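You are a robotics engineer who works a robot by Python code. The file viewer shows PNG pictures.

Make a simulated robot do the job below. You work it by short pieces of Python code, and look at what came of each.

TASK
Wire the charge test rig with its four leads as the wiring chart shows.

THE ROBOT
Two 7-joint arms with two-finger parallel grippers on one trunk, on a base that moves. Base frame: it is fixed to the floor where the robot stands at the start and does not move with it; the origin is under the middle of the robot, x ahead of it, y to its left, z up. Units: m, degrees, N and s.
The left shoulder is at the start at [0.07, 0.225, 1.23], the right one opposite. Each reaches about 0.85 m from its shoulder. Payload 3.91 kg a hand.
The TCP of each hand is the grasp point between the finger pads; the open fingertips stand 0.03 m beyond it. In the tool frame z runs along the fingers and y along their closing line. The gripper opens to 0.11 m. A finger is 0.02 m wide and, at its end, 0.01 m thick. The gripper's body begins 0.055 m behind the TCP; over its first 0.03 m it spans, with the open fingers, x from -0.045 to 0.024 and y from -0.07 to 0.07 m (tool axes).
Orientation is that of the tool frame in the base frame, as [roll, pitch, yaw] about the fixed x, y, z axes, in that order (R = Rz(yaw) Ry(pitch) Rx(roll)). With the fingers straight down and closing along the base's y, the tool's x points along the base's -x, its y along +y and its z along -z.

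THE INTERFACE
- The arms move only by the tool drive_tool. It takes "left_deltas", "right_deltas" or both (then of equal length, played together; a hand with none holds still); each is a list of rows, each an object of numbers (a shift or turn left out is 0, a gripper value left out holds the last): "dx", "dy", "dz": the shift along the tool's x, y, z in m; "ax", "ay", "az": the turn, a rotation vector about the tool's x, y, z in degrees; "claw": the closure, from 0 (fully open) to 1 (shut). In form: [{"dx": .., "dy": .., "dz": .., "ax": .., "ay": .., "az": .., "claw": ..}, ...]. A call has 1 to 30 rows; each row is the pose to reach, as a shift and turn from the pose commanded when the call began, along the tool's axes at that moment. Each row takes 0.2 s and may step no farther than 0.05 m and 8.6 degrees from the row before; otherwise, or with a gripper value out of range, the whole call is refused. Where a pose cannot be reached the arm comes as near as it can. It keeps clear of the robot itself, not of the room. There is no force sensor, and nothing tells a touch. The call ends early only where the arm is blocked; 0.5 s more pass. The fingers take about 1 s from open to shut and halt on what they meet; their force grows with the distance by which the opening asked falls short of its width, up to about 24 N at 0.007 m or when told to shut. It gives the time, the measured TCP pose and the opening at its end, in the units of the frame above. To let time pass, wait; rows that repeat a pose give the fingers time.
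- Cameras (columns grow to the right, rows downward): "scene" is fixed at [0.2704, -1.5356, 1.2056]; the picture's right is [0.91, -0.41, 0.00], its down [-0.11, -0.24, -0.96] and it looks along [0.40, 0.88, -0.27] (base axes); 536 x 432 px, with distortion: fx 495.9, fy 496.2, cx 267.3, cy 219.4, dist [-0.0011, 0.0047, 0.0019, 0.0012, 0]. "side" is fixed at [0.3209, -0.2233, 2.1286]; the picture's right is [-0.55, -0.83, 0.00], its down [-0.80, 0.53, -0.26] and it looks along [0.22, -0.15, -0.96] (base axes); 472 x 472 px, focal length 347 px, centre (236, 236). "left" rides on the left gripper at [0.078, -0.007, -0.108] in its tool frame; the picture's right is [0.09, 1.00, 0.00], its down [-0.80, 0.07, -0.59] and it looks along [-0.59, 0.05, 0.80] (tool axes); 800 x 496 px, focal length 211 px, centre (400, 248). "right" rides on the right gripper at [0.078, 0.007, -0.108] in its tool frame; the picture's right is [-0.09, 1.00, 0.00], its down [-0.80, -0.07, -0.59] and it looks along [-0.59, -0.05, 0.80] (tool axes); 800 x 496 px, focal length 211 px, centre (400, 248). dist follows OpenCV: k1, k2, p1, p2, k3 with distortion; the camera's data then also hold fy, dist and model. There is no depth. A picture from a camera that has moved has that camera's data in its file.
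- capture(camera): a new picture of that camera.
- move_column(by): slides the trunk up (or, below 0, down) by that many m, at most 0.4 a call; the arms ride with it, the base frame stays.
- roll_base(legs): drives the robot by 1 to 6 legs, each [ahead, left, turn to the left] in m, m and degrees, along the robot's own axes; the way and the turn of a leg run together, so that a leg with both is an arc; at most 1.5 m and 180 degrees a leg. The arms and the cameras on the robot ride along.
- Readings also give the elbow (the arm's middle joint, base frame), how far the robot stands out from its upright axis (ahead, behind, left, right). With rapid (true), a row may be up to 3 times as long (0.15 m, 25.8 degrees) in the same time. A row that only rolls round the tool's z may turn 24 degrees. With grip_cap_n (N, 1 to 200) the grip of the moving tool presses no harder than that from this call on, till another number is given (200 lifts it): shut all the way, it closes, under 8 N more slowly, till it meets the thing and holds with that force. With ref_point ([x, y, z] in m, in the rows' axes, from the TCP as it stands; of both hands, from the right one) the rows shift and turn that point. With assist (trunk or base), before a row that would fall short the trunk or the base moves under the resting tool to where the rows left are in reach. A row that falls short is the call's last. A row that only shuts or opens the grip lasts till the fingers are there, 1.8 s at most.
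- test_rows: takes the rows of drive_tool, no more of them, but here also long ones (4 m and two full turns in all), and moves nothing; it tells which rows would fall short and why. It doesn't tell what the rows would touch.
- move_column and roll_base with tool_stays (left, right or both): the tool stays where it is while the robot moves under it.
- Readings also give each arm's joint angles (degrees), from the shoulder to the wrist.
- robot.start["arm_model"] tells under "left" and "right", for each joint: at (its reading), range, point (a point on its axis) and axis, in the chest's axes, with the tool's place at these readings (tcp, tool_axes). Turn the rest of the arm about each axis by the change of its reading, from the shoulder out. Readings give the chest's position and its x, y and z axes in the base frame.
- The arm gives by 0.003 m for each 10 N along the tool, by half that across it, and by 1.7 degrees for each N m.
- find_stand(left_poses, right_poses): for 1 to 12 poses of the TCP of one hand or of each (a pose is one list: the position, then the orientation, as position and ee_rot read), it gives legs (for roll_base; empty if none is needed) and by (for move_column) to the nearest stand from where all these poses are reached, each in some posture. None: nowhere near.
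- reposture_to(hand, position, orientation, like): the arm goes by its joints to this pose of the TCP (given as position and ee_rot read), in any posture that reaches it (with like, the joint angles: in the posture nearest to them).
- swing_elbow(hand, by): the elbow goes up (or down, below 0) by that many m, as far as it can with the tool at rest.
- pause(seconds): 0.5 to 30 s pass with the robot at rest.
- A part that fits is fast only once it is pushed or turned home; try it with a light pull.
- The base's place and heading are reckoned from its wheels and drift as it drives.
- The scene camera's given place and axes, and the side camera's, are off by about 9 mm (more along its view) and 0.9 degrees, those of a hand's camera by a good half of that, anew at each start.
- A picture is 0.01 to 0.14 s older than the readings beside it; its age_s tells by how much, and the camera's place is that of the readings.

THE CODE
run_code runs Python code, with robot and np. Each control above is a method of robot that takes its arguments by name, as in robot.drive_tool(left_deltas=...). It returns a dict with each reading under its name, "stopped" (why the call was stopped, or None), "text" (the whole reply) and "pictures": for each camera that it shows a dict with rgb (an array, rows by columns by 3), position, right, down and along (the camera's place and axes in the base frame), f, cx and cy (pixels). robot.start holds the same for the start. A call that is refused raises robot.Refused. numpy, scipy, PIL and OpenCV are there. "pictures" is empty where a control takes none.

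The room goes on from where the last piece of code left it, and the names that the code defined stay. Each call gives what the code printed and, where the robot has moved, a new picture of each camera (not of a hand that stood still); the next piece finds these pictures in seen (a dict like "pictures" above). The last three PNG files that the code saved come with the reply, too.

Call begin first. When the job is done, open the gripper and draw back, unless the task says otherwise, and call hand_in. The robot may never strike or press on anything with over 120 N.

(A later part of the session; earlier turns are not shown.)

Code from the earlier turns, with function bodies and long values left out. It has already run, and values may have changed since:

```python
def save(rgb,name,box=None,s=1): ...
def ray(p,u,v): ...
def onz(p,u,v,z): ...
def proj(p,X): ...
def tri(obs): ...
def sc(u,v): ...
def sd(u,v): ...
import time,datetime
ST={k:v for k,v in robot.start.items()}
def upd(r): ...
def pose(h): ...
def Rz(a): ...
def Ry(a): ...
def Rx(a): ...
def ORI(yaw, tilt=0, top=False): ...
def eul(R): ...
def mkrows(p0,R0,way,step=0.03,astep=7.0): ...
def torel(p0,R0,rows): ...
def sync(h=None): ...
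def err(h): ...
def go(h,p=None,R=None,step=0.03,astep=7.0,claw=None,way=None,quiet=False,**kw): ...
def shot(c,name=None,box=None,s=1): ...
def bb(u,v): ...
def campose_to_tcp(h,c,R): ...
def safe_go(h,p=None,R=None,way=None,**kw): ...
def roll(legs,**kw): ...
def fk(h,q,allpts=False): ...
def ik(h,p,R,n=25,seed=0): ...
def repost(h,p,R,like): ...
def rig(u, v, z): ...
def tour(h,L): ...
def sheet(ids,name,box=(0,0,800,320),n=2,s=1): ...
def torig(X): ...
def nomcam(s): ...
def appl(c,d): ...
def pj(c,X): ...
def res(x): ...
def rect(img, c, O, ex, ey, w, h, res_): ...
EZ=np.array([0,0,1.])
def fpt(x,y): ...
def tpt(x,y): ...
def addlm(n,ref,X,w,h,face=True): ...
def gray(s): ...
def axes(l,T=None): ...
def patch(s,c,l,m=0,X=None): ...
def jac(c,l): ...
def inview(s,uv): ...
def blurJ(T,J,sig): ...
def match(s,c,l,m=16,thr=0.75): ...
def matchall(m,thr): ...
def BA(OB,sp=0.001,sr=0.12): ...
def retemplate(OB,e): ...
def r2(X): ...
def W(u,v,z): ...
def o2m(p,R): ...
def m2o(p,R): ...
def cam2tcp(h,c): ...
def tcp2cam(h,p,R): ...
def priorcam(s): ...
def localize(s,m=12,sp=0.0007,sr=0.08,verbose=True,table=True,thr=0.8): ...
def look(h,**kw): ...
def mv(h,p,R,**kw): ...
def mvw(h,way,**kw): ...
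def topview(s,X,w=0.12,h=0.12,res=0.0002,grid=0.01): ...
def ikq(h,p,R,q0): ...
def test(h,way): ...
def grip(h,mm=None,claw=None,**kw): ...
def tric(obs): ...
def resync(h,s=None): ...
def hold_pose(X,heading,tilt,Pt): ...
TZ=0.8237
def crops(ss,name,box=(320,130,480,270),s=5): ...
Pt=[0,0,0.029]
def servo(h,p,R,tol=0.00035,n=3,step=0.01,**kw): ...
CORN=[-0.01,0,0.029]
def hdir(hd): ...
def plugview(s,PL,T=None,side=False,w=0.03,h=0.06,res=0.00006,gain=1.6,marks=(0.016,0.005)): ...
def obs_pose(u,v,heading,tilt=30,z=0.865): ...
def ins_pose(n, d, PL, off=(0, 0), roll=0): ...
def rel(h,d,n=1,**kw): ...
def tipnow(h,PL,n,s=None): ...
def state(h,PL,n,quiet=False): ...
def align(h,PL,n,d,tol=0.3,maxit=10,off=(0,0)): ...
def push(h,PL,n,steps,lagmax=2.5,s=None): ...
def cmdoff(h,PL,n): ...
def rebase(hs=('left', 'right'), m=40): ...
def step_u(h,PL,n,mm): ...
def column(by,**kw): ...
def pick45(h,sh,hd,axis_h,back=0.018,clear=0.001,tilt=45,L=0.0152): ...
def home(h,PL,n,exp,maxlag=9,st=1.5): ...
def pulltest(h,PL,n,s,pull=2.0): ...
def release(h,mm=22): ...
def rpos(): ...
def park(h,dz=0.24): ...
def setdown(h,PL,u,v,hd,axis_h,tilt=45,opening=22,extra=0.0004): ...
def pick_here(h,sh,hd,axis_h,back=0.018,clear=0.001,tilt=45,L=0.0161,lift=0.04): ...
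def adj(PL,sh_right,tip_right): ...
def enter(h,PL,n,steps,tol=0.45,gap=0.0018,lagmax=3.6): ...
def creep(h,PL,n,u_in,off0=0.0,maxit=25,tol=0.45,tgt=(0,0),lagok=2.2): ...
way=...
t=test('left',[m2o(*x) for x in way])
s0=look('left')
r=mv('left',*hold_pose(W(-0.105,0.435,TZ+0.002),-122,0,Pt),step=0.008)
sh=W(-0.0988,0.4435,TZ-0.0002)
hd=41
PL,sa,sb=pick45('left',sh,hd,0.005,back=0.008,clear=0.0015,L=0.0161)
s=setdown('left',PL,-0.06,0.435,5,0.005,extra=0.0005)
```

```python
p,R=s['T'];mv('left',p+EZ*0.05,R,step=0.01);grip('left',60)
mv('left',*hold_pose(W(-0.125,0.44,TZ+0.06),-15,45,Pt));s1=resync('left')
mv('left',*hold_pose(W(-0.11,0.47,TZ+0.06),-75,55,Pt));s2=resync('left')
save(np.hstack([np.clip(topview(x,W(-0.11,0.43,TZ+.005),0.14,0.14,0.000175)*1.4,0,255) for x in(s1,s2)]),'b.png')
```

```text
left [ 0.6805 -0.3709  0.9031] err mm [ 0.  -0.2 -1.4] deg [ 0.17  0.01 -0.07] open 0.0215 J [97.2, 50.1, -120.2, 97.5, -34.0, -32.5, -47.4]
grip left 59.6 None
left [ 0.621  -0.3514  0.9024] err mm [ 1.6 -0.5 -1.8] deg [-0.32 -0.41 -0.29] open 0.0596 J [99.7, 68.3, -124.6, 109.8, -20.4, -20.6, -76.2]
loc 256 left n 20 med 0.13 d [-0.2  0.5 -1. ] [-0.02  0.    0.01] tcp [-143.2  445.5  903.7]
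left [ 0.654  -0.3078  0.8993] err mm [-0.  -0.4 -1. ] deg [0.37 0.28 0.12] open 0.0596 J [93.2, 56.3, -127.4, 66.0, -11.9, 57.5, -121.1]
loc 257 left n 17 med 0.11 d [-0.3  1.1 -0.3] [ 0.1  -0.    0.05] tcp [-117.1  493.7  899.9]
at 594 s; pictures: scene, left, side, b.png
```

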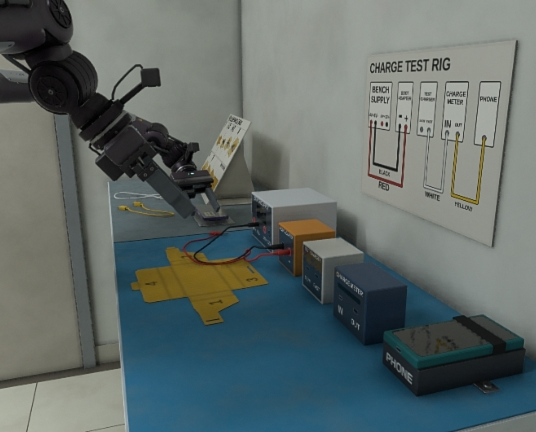

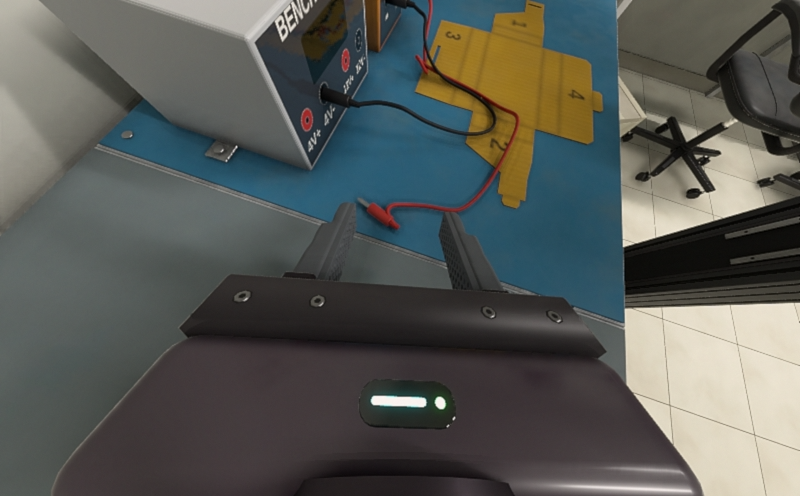

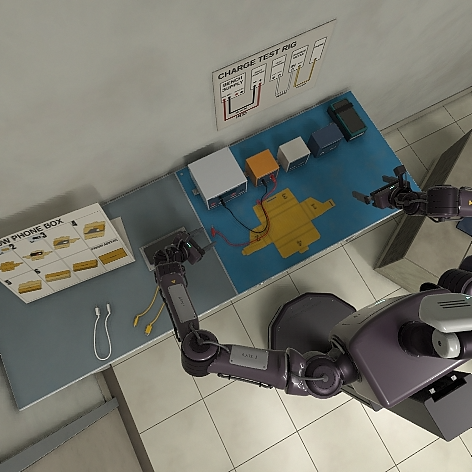

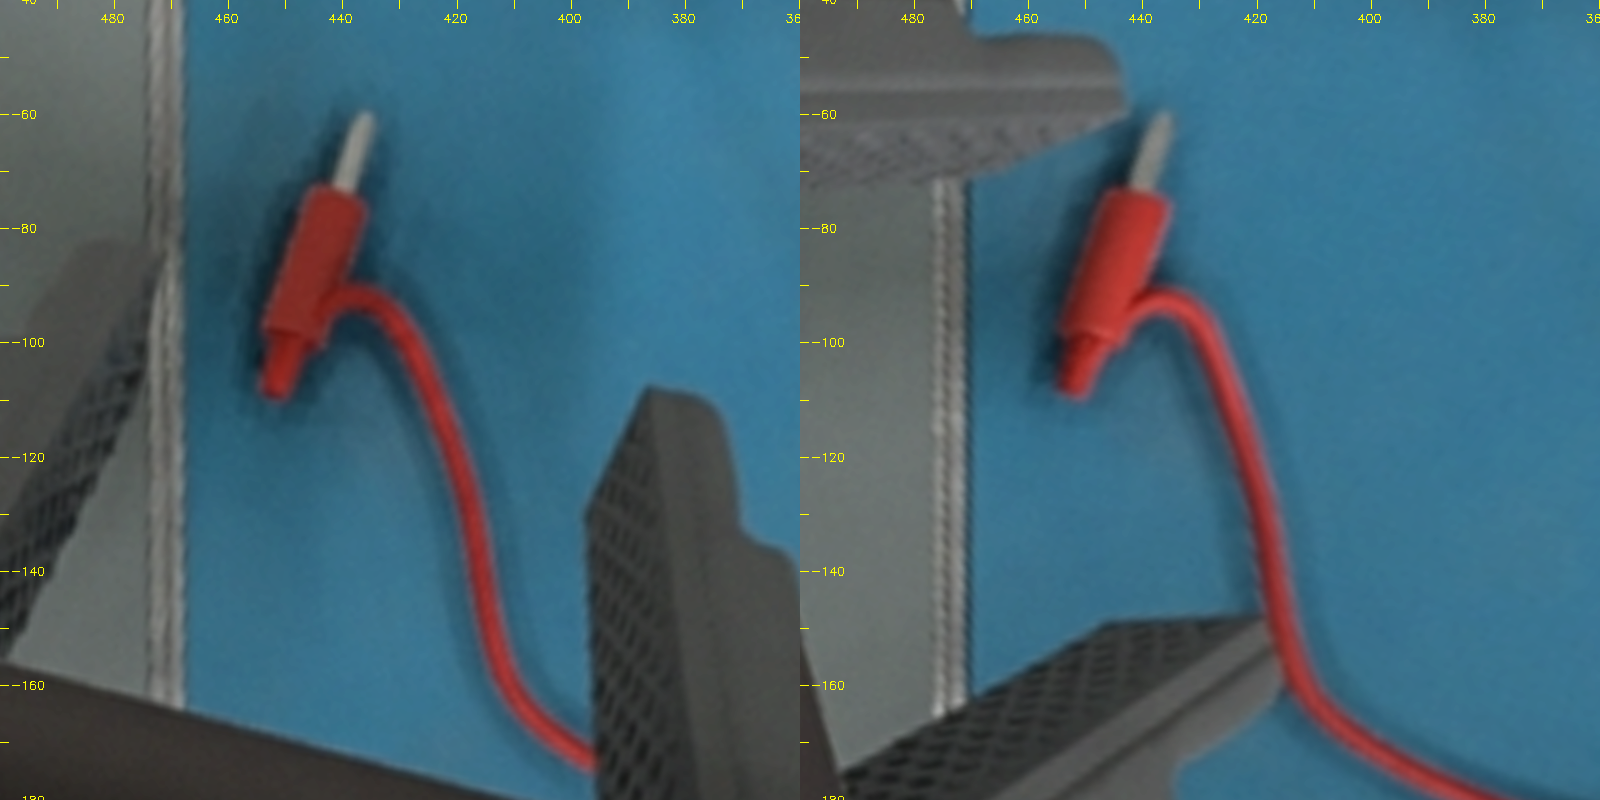

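```python
grip('left',24)
mvw('left',[hold_pose(W(-0.13,0.44,TZ+0.07),-30,30,Pt),hold_pose(W(-0.128,0.4165,TZ+0.03),11,10,Pt)]);s=resync('left')
mv('left',*hold_pose(W(-0.128,0.4165,TZ+0.0025),11,10,Pt),step=0.01)
grip('left',claw=1)
mv('left',*hold_pose(W(-0.13,0.43,TZ+0.15),5,10,Pt),step=0.03)
mv('right',*hold_pose(W(-0.16,0.24,TZ+0.13),65,80,Pt))
sr=look('right');save(sr['rgb'],'a.png',(250,50,550,280),4);s=look('left')
```

```text
grip left 23.8 None
left [ 0.626 -0.383  0.882] err mm [-1.3 -1.1 -0.3] deg [ 0.2  -0.09  0.39] open 0.0238 J [98.6, 37.8, -115.1, 82.9, -65.4, 0.4, -33.1]
loc 258 left n 8 med 0.14 d [ 0.  -0.8 -0.1] [ 0.04  0.06 -0.05] tcp [-133.5  413.6  882.1]
left [ 0.629  -0.3819  0.8549] err mm [1.7 0.  0.1] deg [ 0.1   0.01 -0.33] open 0.0238 J [95.5, 37.0, -115.9, 80.5, -62.5, -0.5, -34.9]
grip left 2.9 None
left [ 0.6267 -0.3672  1.0039] err mm [-0.4  0.6  1.6] deg [-0.1  -0.1  -0.17] open 0.0029 J [115.0, 40.7, -116.5, 86.3, -74.4, 11.6, -40.6]
right [ 0.563  -0.5777  0.9595] err mm [ 0.9 -1.2  0.8] deg [ 0.01  0.2  -0.36] open 0.1097 J [76.7, 42.6, -110.5, 100.9, 15.5, 5.4, -106.3]
loc 259 right n 9 med 0.07 d [ 0.2  0.2 -0.2] [-0.09 -0.04 -0.03] tcp [-171.7  212.6  959.1]
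loc 260 left n 14 med 0.17 d [-0.7 -0.3 -0.6] [0.07 0.01 0.05] tcp [-134.9  431.4 1002.9]
at 607 s; pictures: scene, right, left, side, a.png
```

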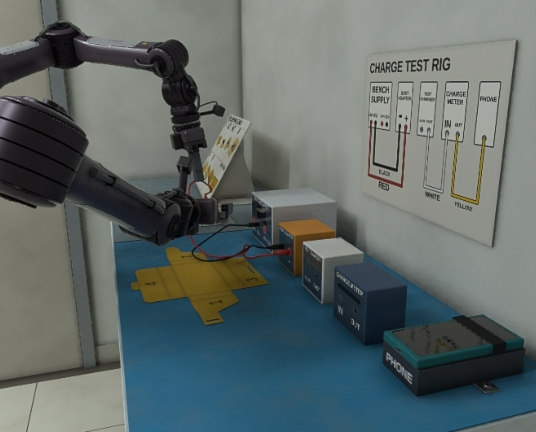

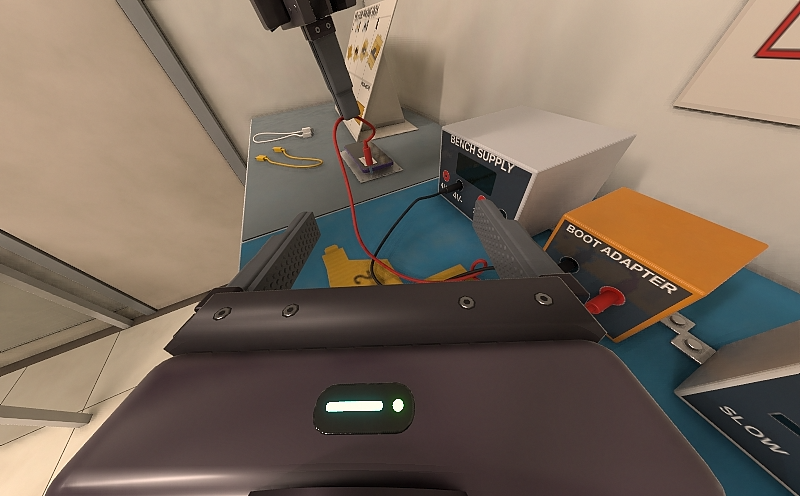

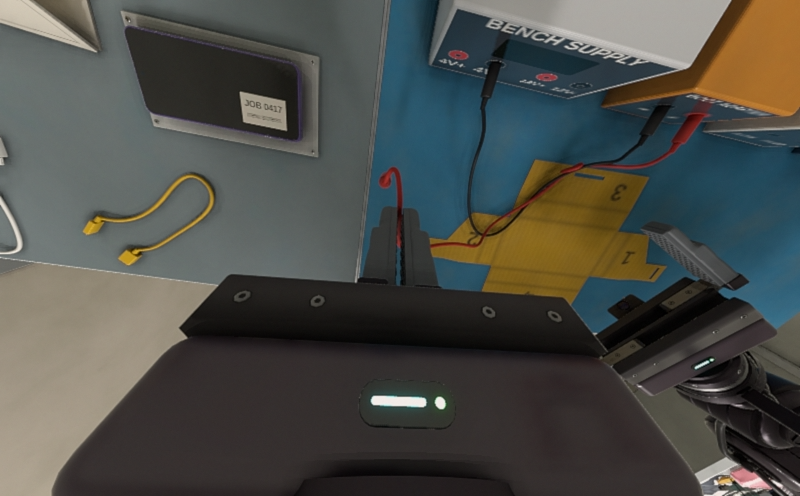

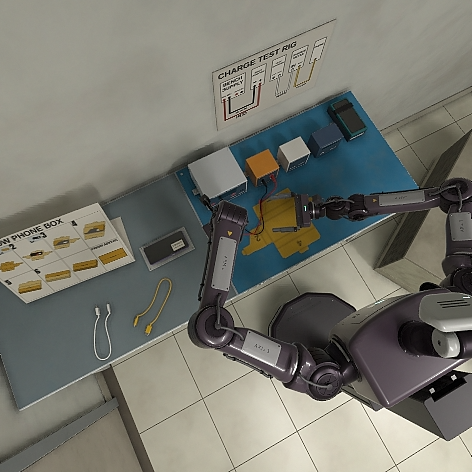

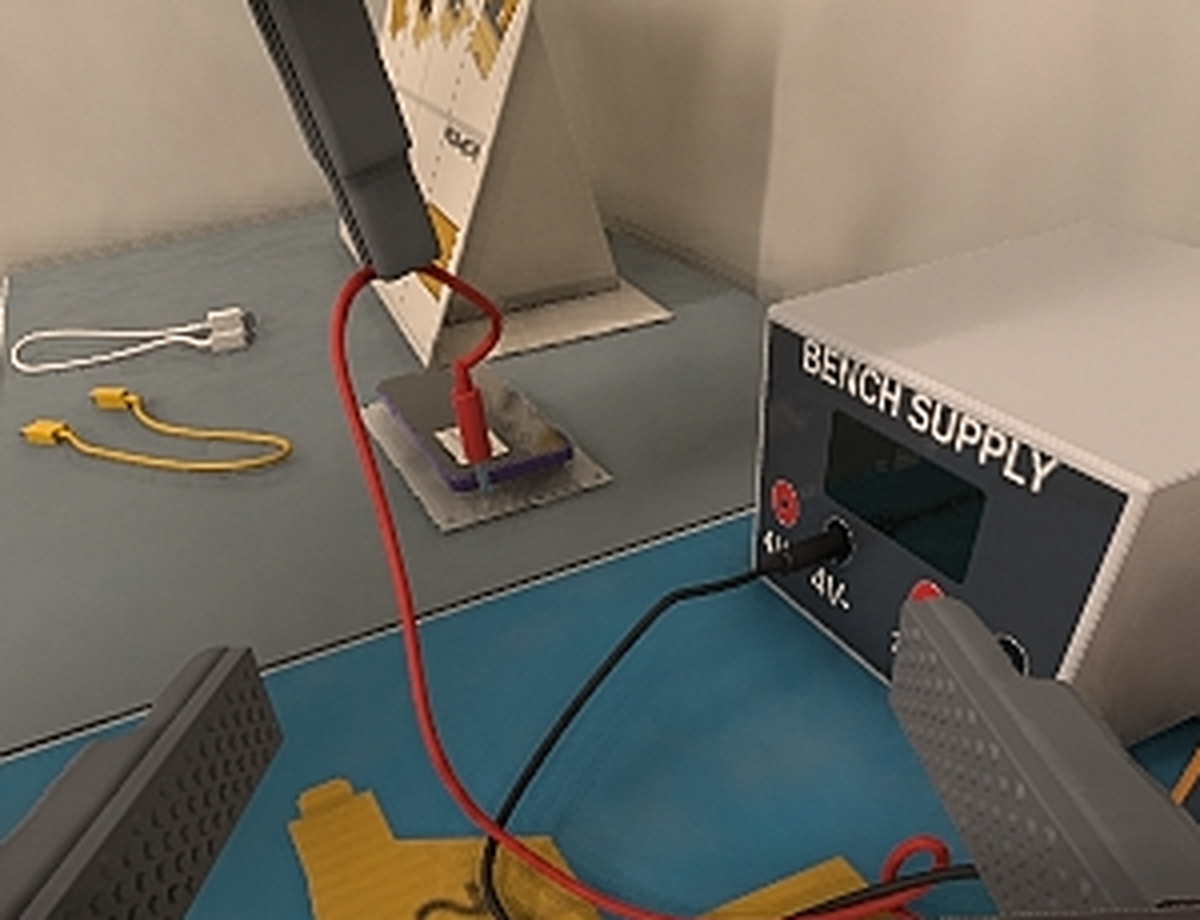

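```python
mv('right',*hold_pose(W(-0.2,0.10,TZ+0.16),40,60,Pt))
mvw('left',[hold_pose(W(-0.06,0.435,TZ+0.11),0,25,Pt),hold_pose(W(-0.065,0.435,TZ+0.08),0,25,Pt),hold_pose(W(-0.11,0.435,TZ+0.06),0,25,Pt),hold_pose(W(-0.16,0.435,TZ+0.035),0,20,Pt),hold_pose(W(-0.20,0.435,TZ+0.012),0,10,Pt),hold_pose(W(-0.22,0.435,TZ+0.004),0,5,Pt)],step=0.01)
s0=look('left');grip('left',40)
mv('left',*hold_pose(W(-0.19,0.44,TZ+0.06),0,40,Pt));s=resync('left')
save(np.hstack([np.clip(topview(x,W(-0.17,0.43,TZ+.005),0.14,0.16,0.000175)*1.4,0,255) for x in(s0,s)]),'b.png')
```

```text
right [ 0.4992 -0.7025  0.9991] err mm [ 0.9 -3.   0.9] deg [-0.17 -0.11 -0.49] open 0.1097 J [92.4, 68.4, -110.2, 130.3, -13.6, -23.3, -89.7]
left [ 0.5392 -0.3479  0.8573] err mm [-1.8  3.   0.7] deg [ 0.07 -0.21 -0.44] open 0.0029 J [101.2, 49.7, -121.6, 100.3, -62.7, -1.0, -41.0]
loc 261 left n 2 med 0.06 d [-0.8 -0.5 -0.4] [ 0.02 -0.01  0.01] tcp [-223.5  438.1  857.1]
grip left 40.2 None
left [ 0.5544 -0.3456  0.9055] err mm [-1.   2.2 -0.4] deg [ 0.03  0.2  -0.45] open 0.0402 J [100.7, 70.7, -122.0, 122.7, -37.9, -36.6, -53.7]
loc 262 left n 15 med 0.15 d [-0.5  0.6 -0.1] [0.03 0.07 0.01] tcp [-210.   442.5  905.5]
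at 620 s; pictures: scene, right, left, side, b.png
```

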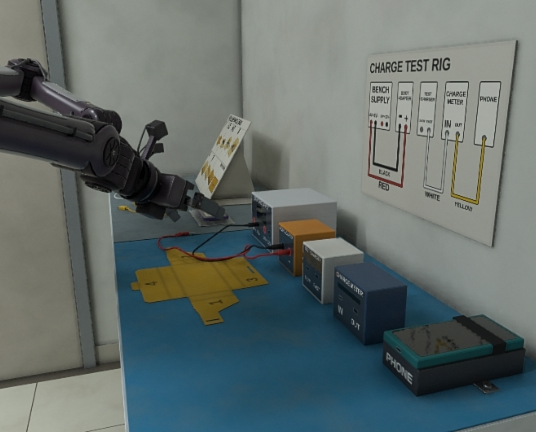

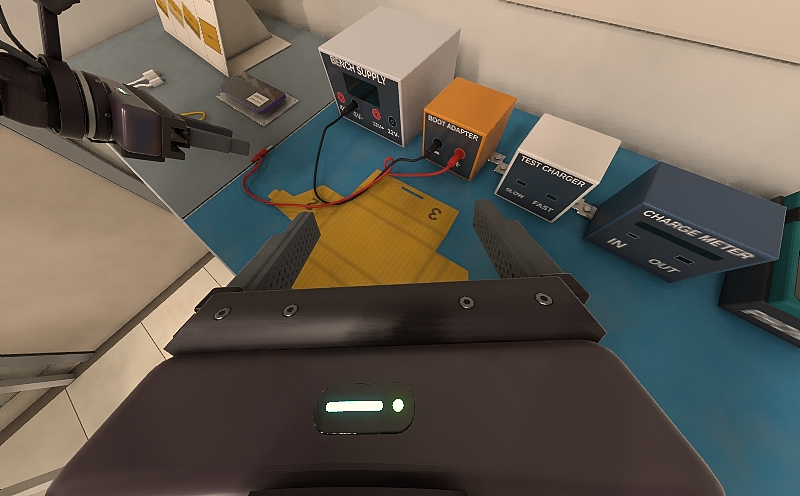

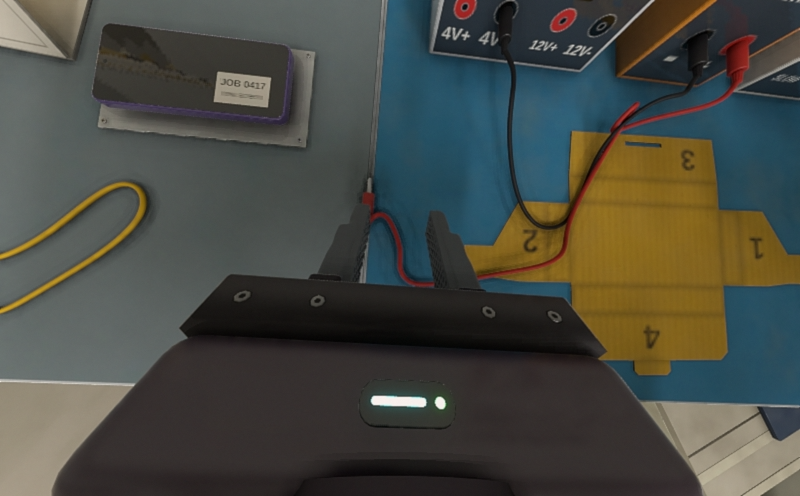

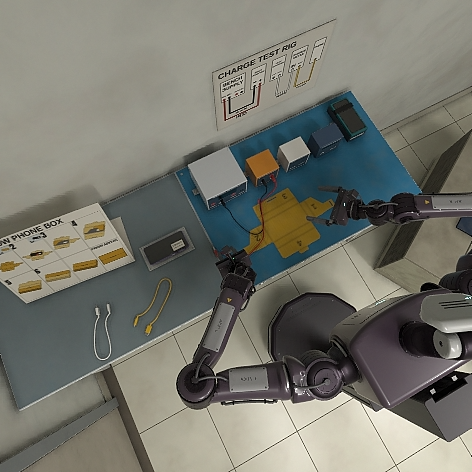

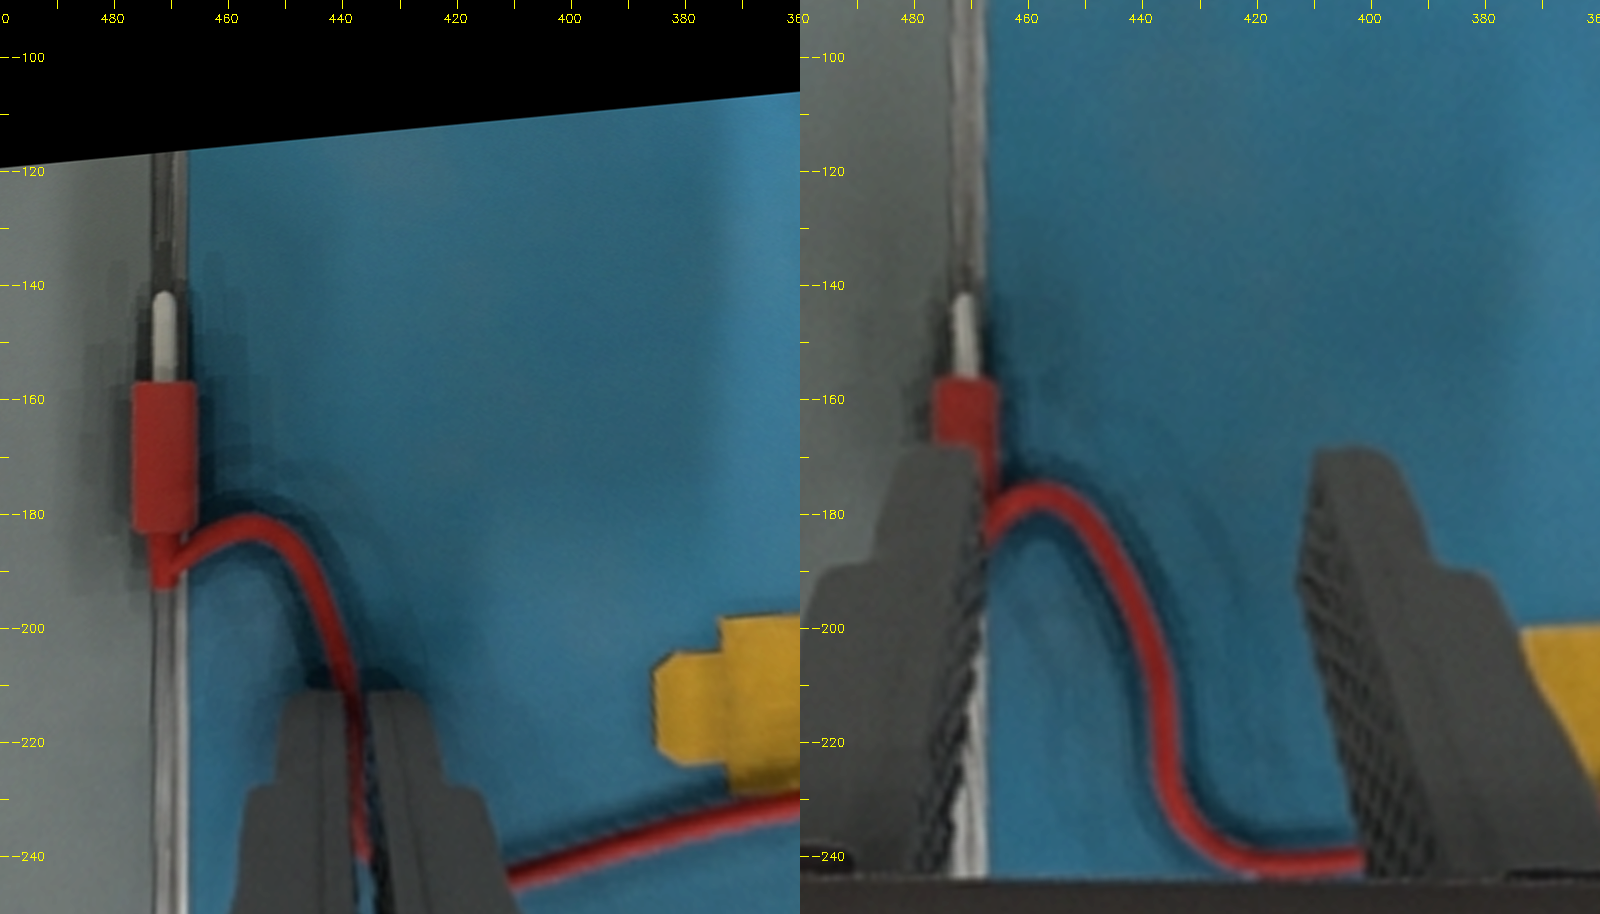

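```python
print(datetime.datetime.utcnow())
grip('left',20)
mv('left',*hold_pose(W(-0.214,0.4365,TZ+0.025),5,20,Pt));s=resync('left')
mv('left',*hold_pose(W(-0.214,0.4365,TZ+0.004),5,20,Pt),step=0.01)
grip('left',claw=1)
mv('left',*hold_pose(W(-0.15,0.43,TZ+0.15),5,-10,Pt),step=0.02)
mv('right',*hold_pose(W(-0.16,0.24,TZ+0.13),65,80,Pt))
ss=[shot('right')]
for k in range(2):
    upd(robot.pause(seconds=30));ss.append(shot('right'))
crops(ss,'a.png',(290,70,410,210),4);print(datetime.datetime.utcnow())
```

```text
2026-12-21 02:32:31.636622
grip left 19.8 None
left [ 0.5426 -0.3514  0.8757] err mm [ 2.8 -1.3 -0.3] deg [0.   0.1  0.15] open 0.0198 J [99.6, 58.1, -117.4, 112.3, -59.0, -19.4, -34.6]
loc 263 left n 4 med 0.07 d [-0.5  1.  -0.3] [ 0.03 -0.   -0.02] tcp [-222.5  436.1  876.4]
left [ 0.54   -0.3512  0.8539] err mm [ 0.2 -1.1 -1.1] deg [0.   0.1  0.05] open 0.0198 J [99.1, 56.8, -120.5, 111.4, -55.5, -20.3, -34.9]
grip left 3.2 None
left [ 0.6172 -0.3675  1.0012] err mm [-0.1 -1.9 -1.1] deg [ 0.08 -0.4   0.03] open 0.0032 J [117.2, 23.2, -134.0, 66.2, -79.1, 41.9, -51.0]
right [ 0.56   -0.5763  0.9577] err mm [-2.1  0.2 -1. ] deg [-0.05 -0.07  0.06] open 0.1097 J [77.2, 42.3, -111.8, 100.9, 16.7, 5.4, -106.4]
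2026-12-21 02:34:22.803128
at 691 s; pictures: scene, right, left, side, a.png
```

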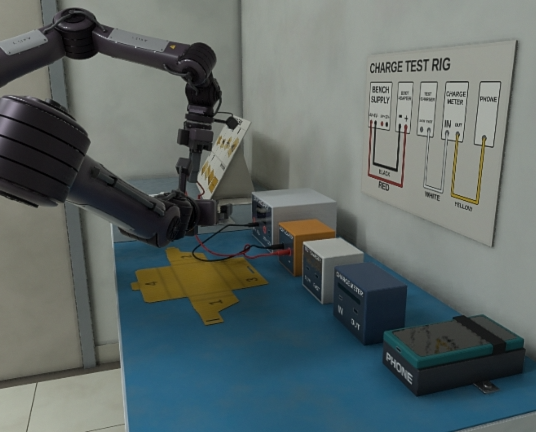

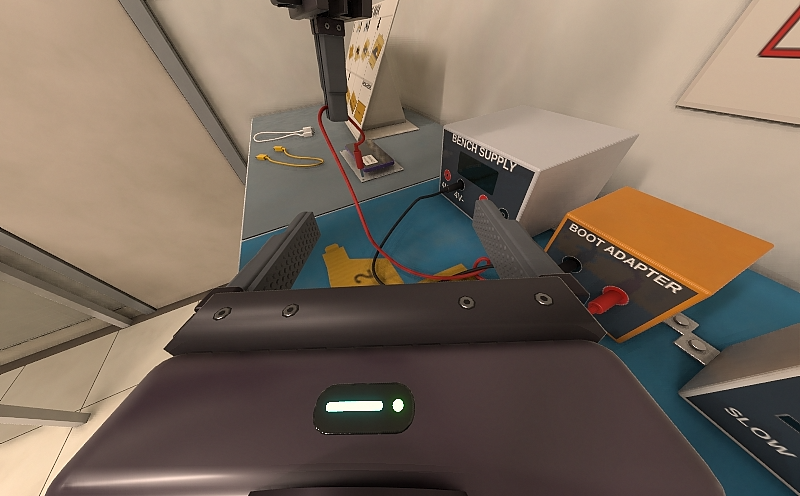

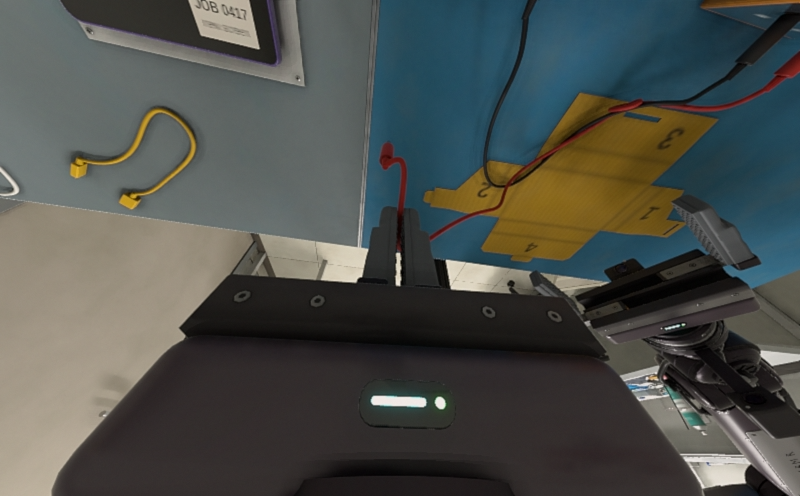

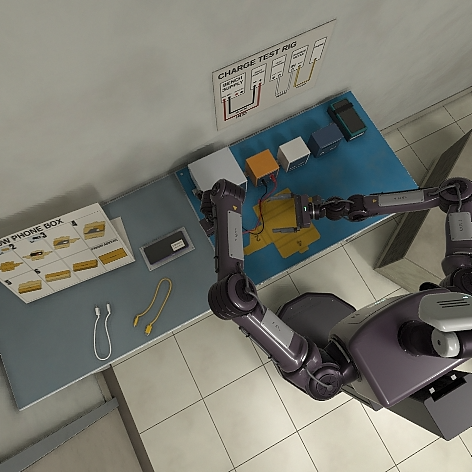

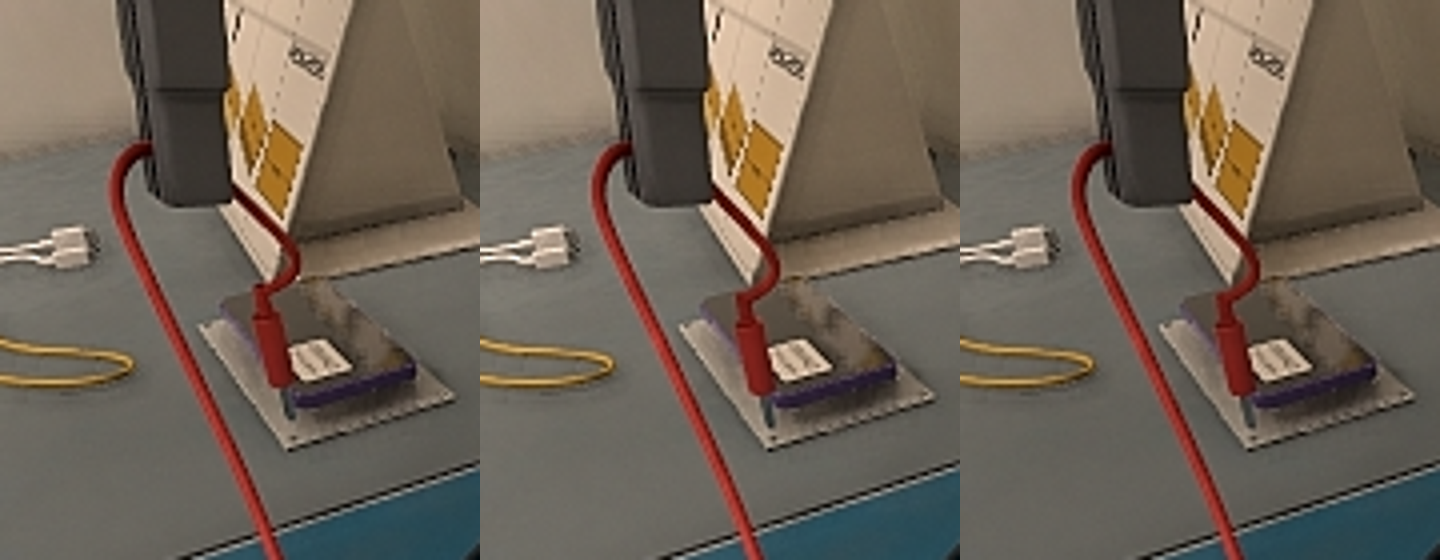

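```python
mv('left',*hold_pose(W(-0.16,0.43,TZ+0.21),5,-10,Pt),step=0.015)
grip('right',40)
mv('right',*hold_pose(W(-0.17,0.36,TZ+0.145),65,85,Pt));upd(robot.pause(seconds=1))
sr=resync('right');sl=look('left')
save(sr['rgb'],'a.png',(320,100,480,260),6);save(sl['rgb'],'b.png',(320,100,480,260),6);print(ST['right_elbow'])
```

```text
left [ 0.607  -0.3653  1.0617] err mm [-0.4 -1.  -0.6] deg [-0.02 -0.4   0.05] open 0.0032 J [127.0, 20.8, -140.7, 69.3, -79.8, 50.5, -51.6]
grip right 39.9 None
right [ 0.5671 -0.4581  0.9713] err mm [-0.7 -1.6  0.1] deg [-0.08  0.24  0.14] open 0.0399 J [72.3, 24.3, -107.4, 92.9, 20.0, -3.7, -107.1]
loc 267 right n 6 med 0.06 d [0.1 0.2 0.3] [-0.03  0.    0.02] tcp [-182.4  331.9  971.1]
loc 268 left n 9 med 0.17 d [-0.1 -0.2 -0.6] [-0.04  0.01  0.02] tcp [-154.9  429.7 1061.3]
[0.3068, -0.9155, 1.1143]
at 697 s; pictures: scene, right, left, side, a.png, b.png
```

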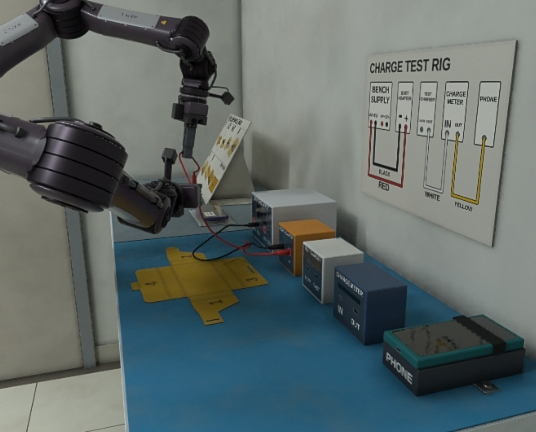

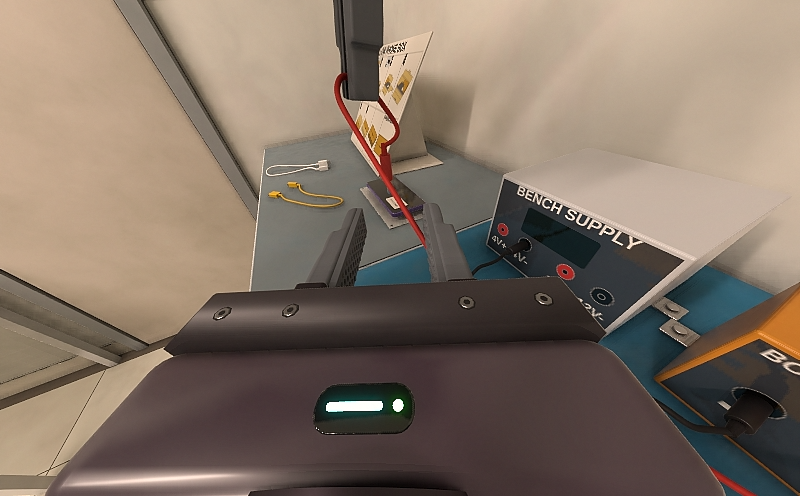

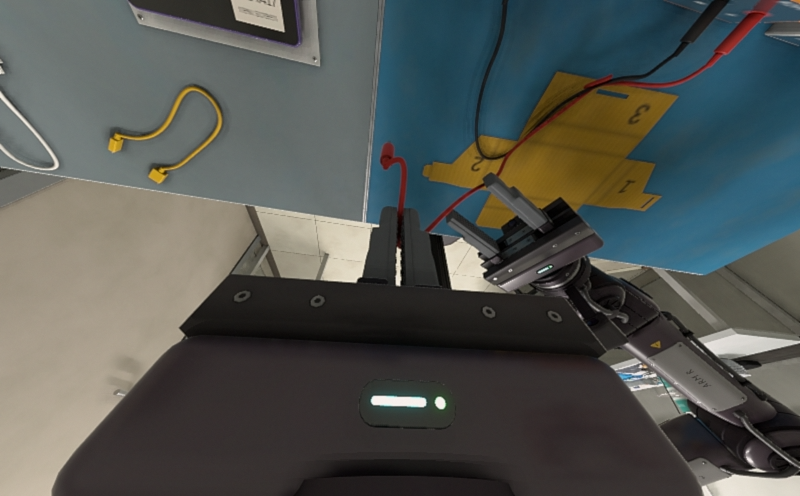

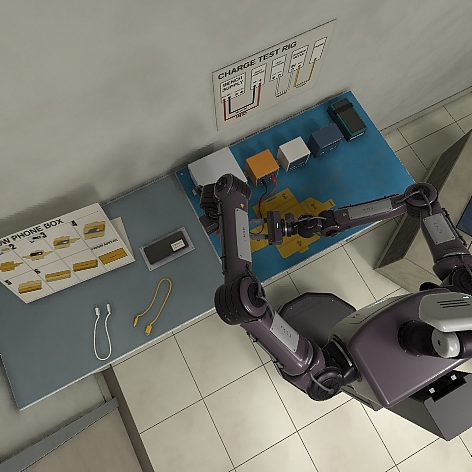

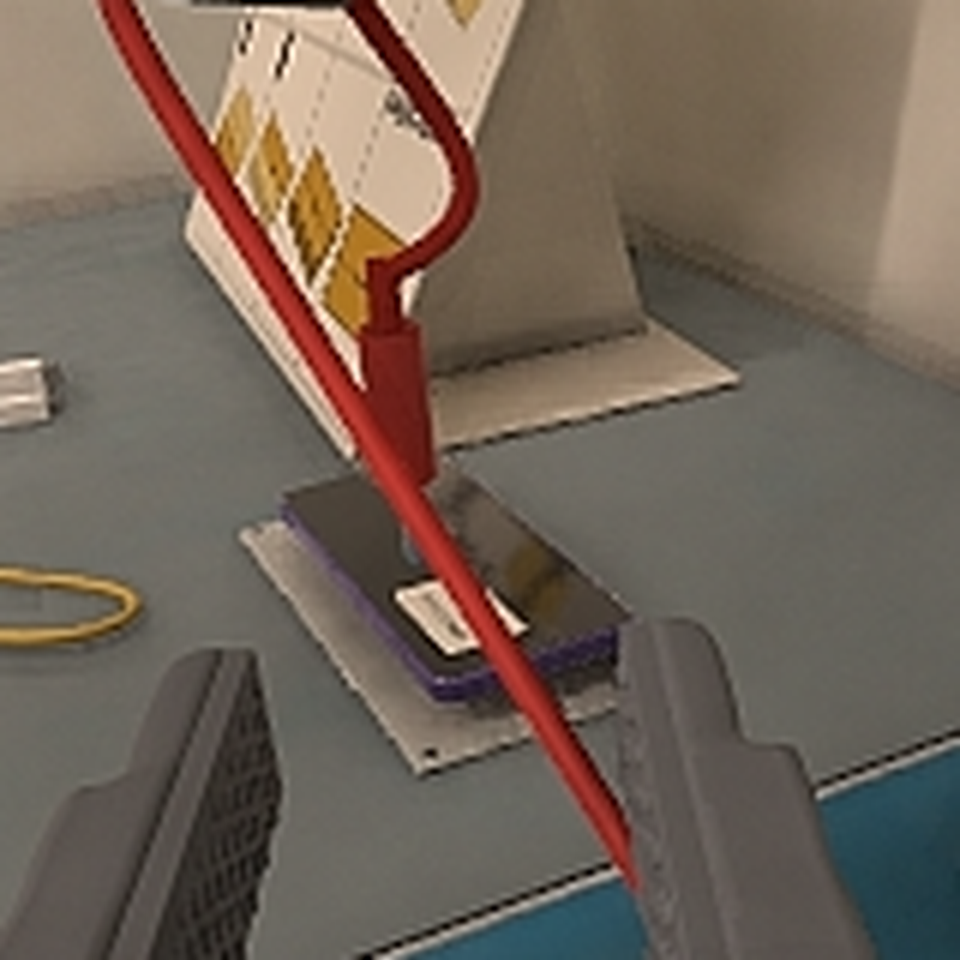

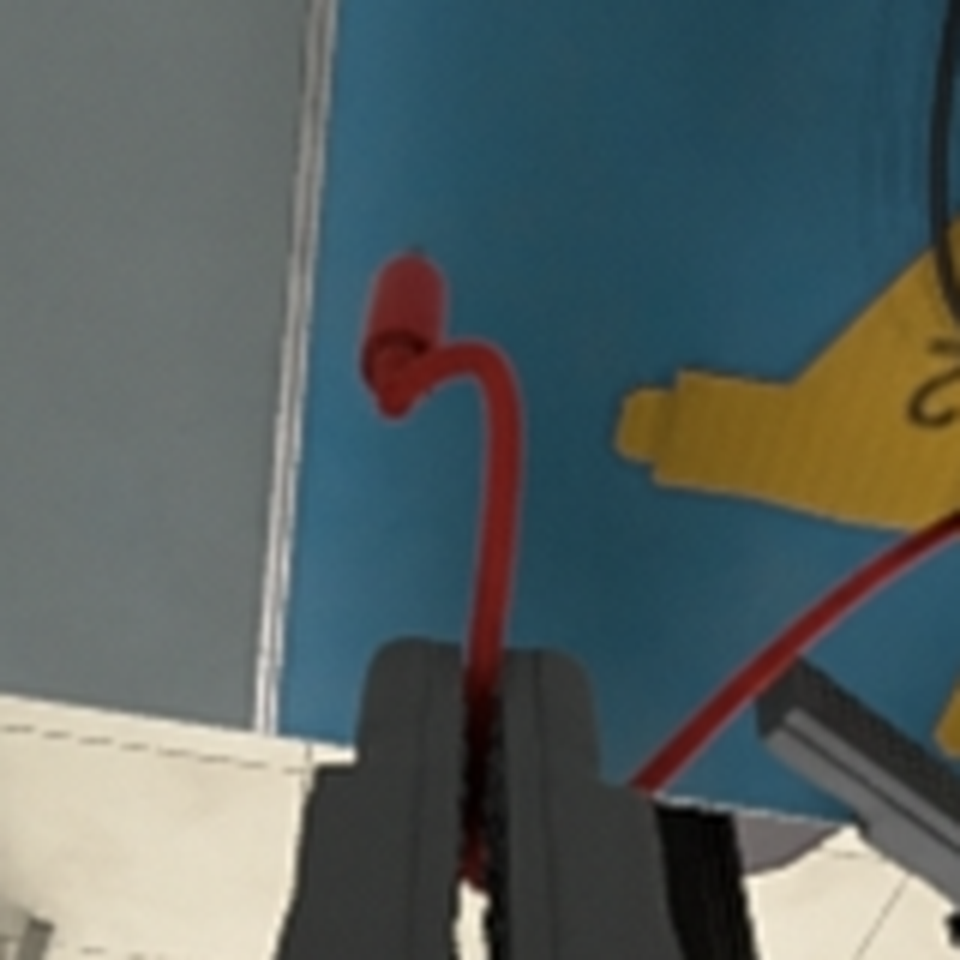

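```python
mvw('right',[hold_pose(W(-0.21,0.26,TZ+0.17),65,85,Pt),hold_pose(W(-0.22,0.08,TZ+0.18),30,55,Pt)])
mvw('left',[hold_pose(W(-0.08,0.41,TZ+0.13),0,15,Pt),hold_pose(W(-0.075,0.41,TZ+0.085),0,20,Pt),hold_pose(W(-0.11,0.41,TZ+0.06),0,25,Pt),hold_pose(W(-0.15,0.41,TZ+0.035),0,20,Pt),hold_pose(W(-0.18,0.41,TZ+0.012),0,20,Pt),hold_pose(W(-0.19,0.41,TZ+0.006),0,20,Pt)],step=0.012)
grip('left',50)
mv('left',*hold_pose(W(-0.15,0.43,TZ+0.05),0,45,Pt));s=resync('left')
save(np.clip(topview(s,W(-0.14,0.425,TZ+.005),0.1,0.12,0.000125)*1.4,0,255),'b.png')
```

```text
right [ 0.4749 -0.7114  1.0191] err mm [-0.2  0.9 -1.2] deg [ 0.24 -0.44 -0.07] open 0.0399 J [99.8, 68.0, -107.3, 137.7, -31.4, -33.7, -68.7]
left [ 0.56   -0.3812  0.8586] err mm [-0.2 -2.5  1.6] deg [-0.2  -0.78 -0.08] open 0.0031 J [102.9, 49.8, -125.0, 107.7, -51.3, -16.6, -36.2]
grip left 50.0 None
left [ 0.592  -0.3634  0.8951] err mm [ 0.1 -0.7  0.9] deg [ 0.02 -0.41 -0.48] open 0.05 J [99.9, 63.5, -126.2, 116.6, -26.7, -39.3, -56.2]
loc 269 left n 16 med 0.12 d [-0.6  0.5 -0. ] [-0.05  0.03 -0.04] tcp [-171.1  429.5  894.9]
at 710 s; pictures: scene, right, left, side, b.png
```

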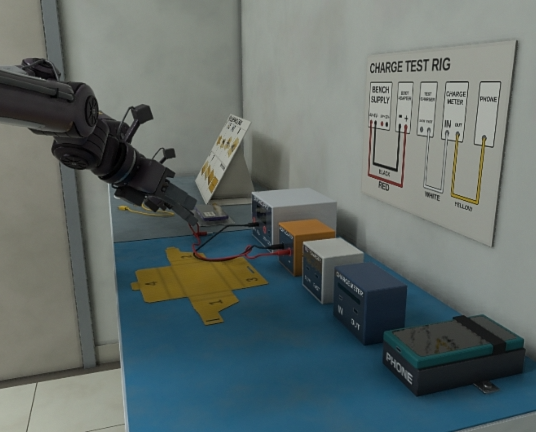

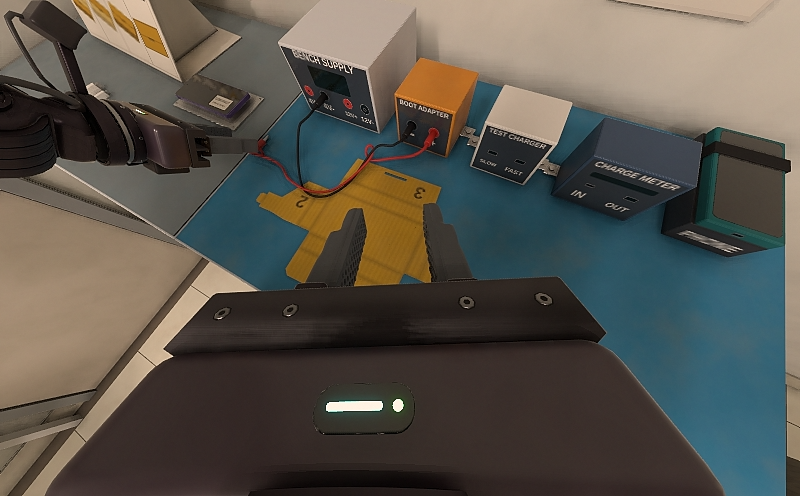

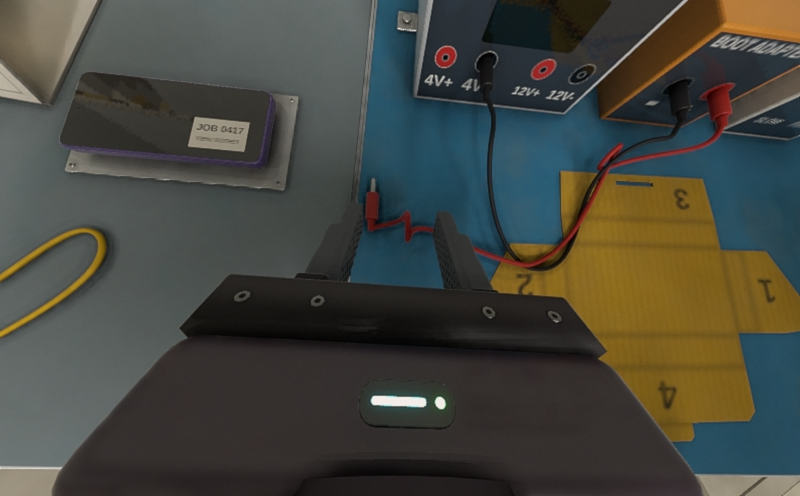

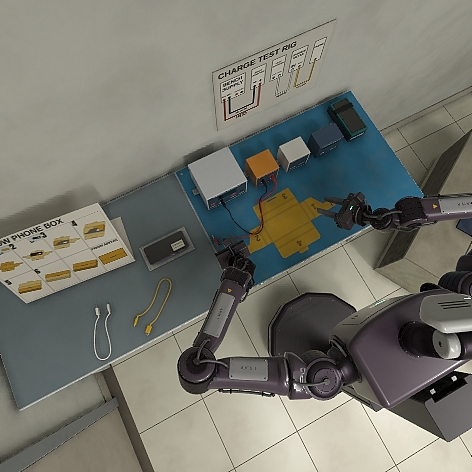

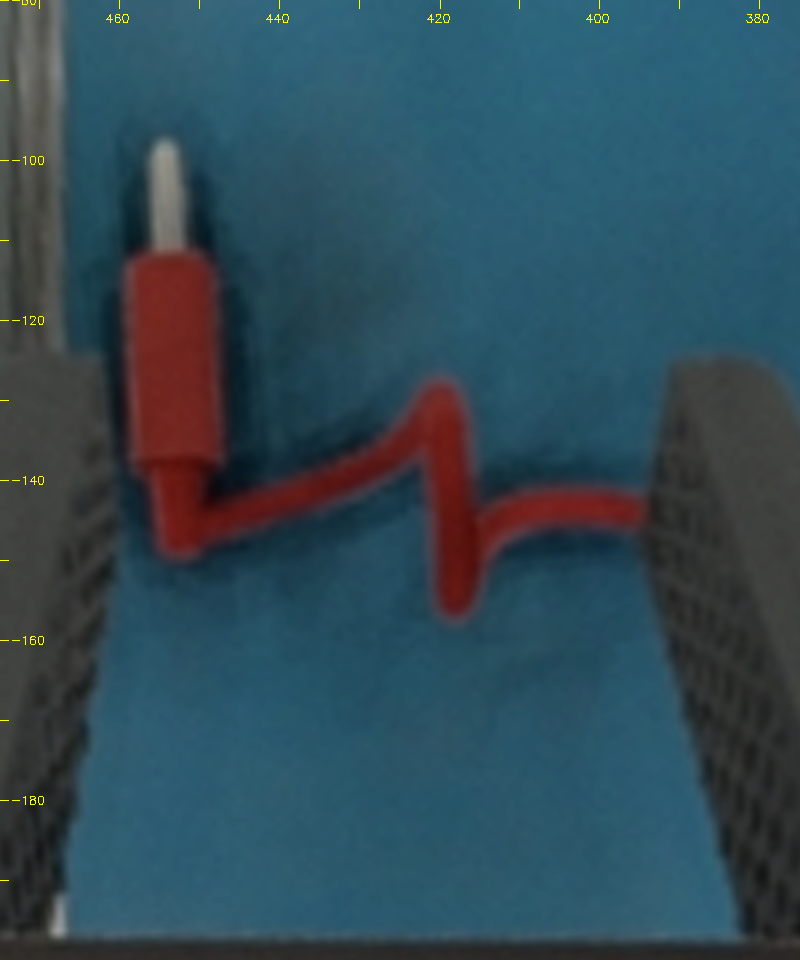

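```python
grip('left',19)
s=servo('left',*hold_pose(W(-0.1304,0.453,TZ+0.03),2.2,45,CORN),n=1)
PL,sa,sb=pick45('left',W(-0.1134,0.4537,TZ-0.0002),2.2,0.005,back=0.0172,L=0.0161)
print(test('left',[m2o(*ins_pose('4+',0.03,PL)),m2o(*ins_pose('4+',-0.02,PL))]))
mv('left',*ins_pose('4+',0.05,PL,off=(0.004,0.003)),step=0.012);sc_=resync('left');print(ST['left_elbow'])
save(np.hstack([plugview(x,PL,gain=1.6) for x in(sa,sb,sc_)]),'a.png')
```

```text
grip left 19.4 None
 servo 270 n 13 err uvz [ 1.34 -0.92 -0.96] [-0.1  -0.01  0.13]
 servo 271 n 11 err uvz [-0.93  0.81  0.52] [-0.04  0.    0.14]
 servo 272 n 11 err uvz [-1.17 -0.16  1.71] [-0.15 -0.15  0.11]
 servo 273 n 11 err uvz [-0.95 -0.14  1.56] [-0.15  0.14 -0.39]
grip left 10.4 None
loc 274 left n 11 med 0.11 d [ 0.1 -0.4  0. ] [ 0.09  0.04 -0.01] tcp [-144.1  451.6  852.9]
{'sh': array([ 0.0045, -0.0008,  0.039 ]), 'a': array([0.7074, 0.0001, 0.7068]), 'len': 0.0161}
left [ 0.6214 -0.3437  0.8899] err mm [ 0.5  1.  -3. ] deg [0.14 0.36 0.03] open 0.0096 J [98.2, 62.9, -121.9, 110.9, -30.2, -35.9, -55.2]
loc 275 left n 13 med 0.12 d [-0.3 -0.5  0.2] [0.12 0.03 0.03] tcp [-143.7  452.6  889.5]
open 0.0096
every row is in reach
left [ 0.6793 -0.4021  0.8902] err mm [ 2.5 -0.3 -4.8] deg [ 0.18  0.25 -0.11] open 0.0096 J [94.9, 48.5, -117.0, 97.5, -33.0, -31.7, -51.5]
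loc 276 left n 14 med 0.11 d [ 0.1 -0.1 -0.6] [-0.01  0.04 -0.01] tcp [-79.5 402.4 891.2]
[0.3544, -0.1446, 1.2028]
at 719 s; pictures: scene, left, side, a.png
```

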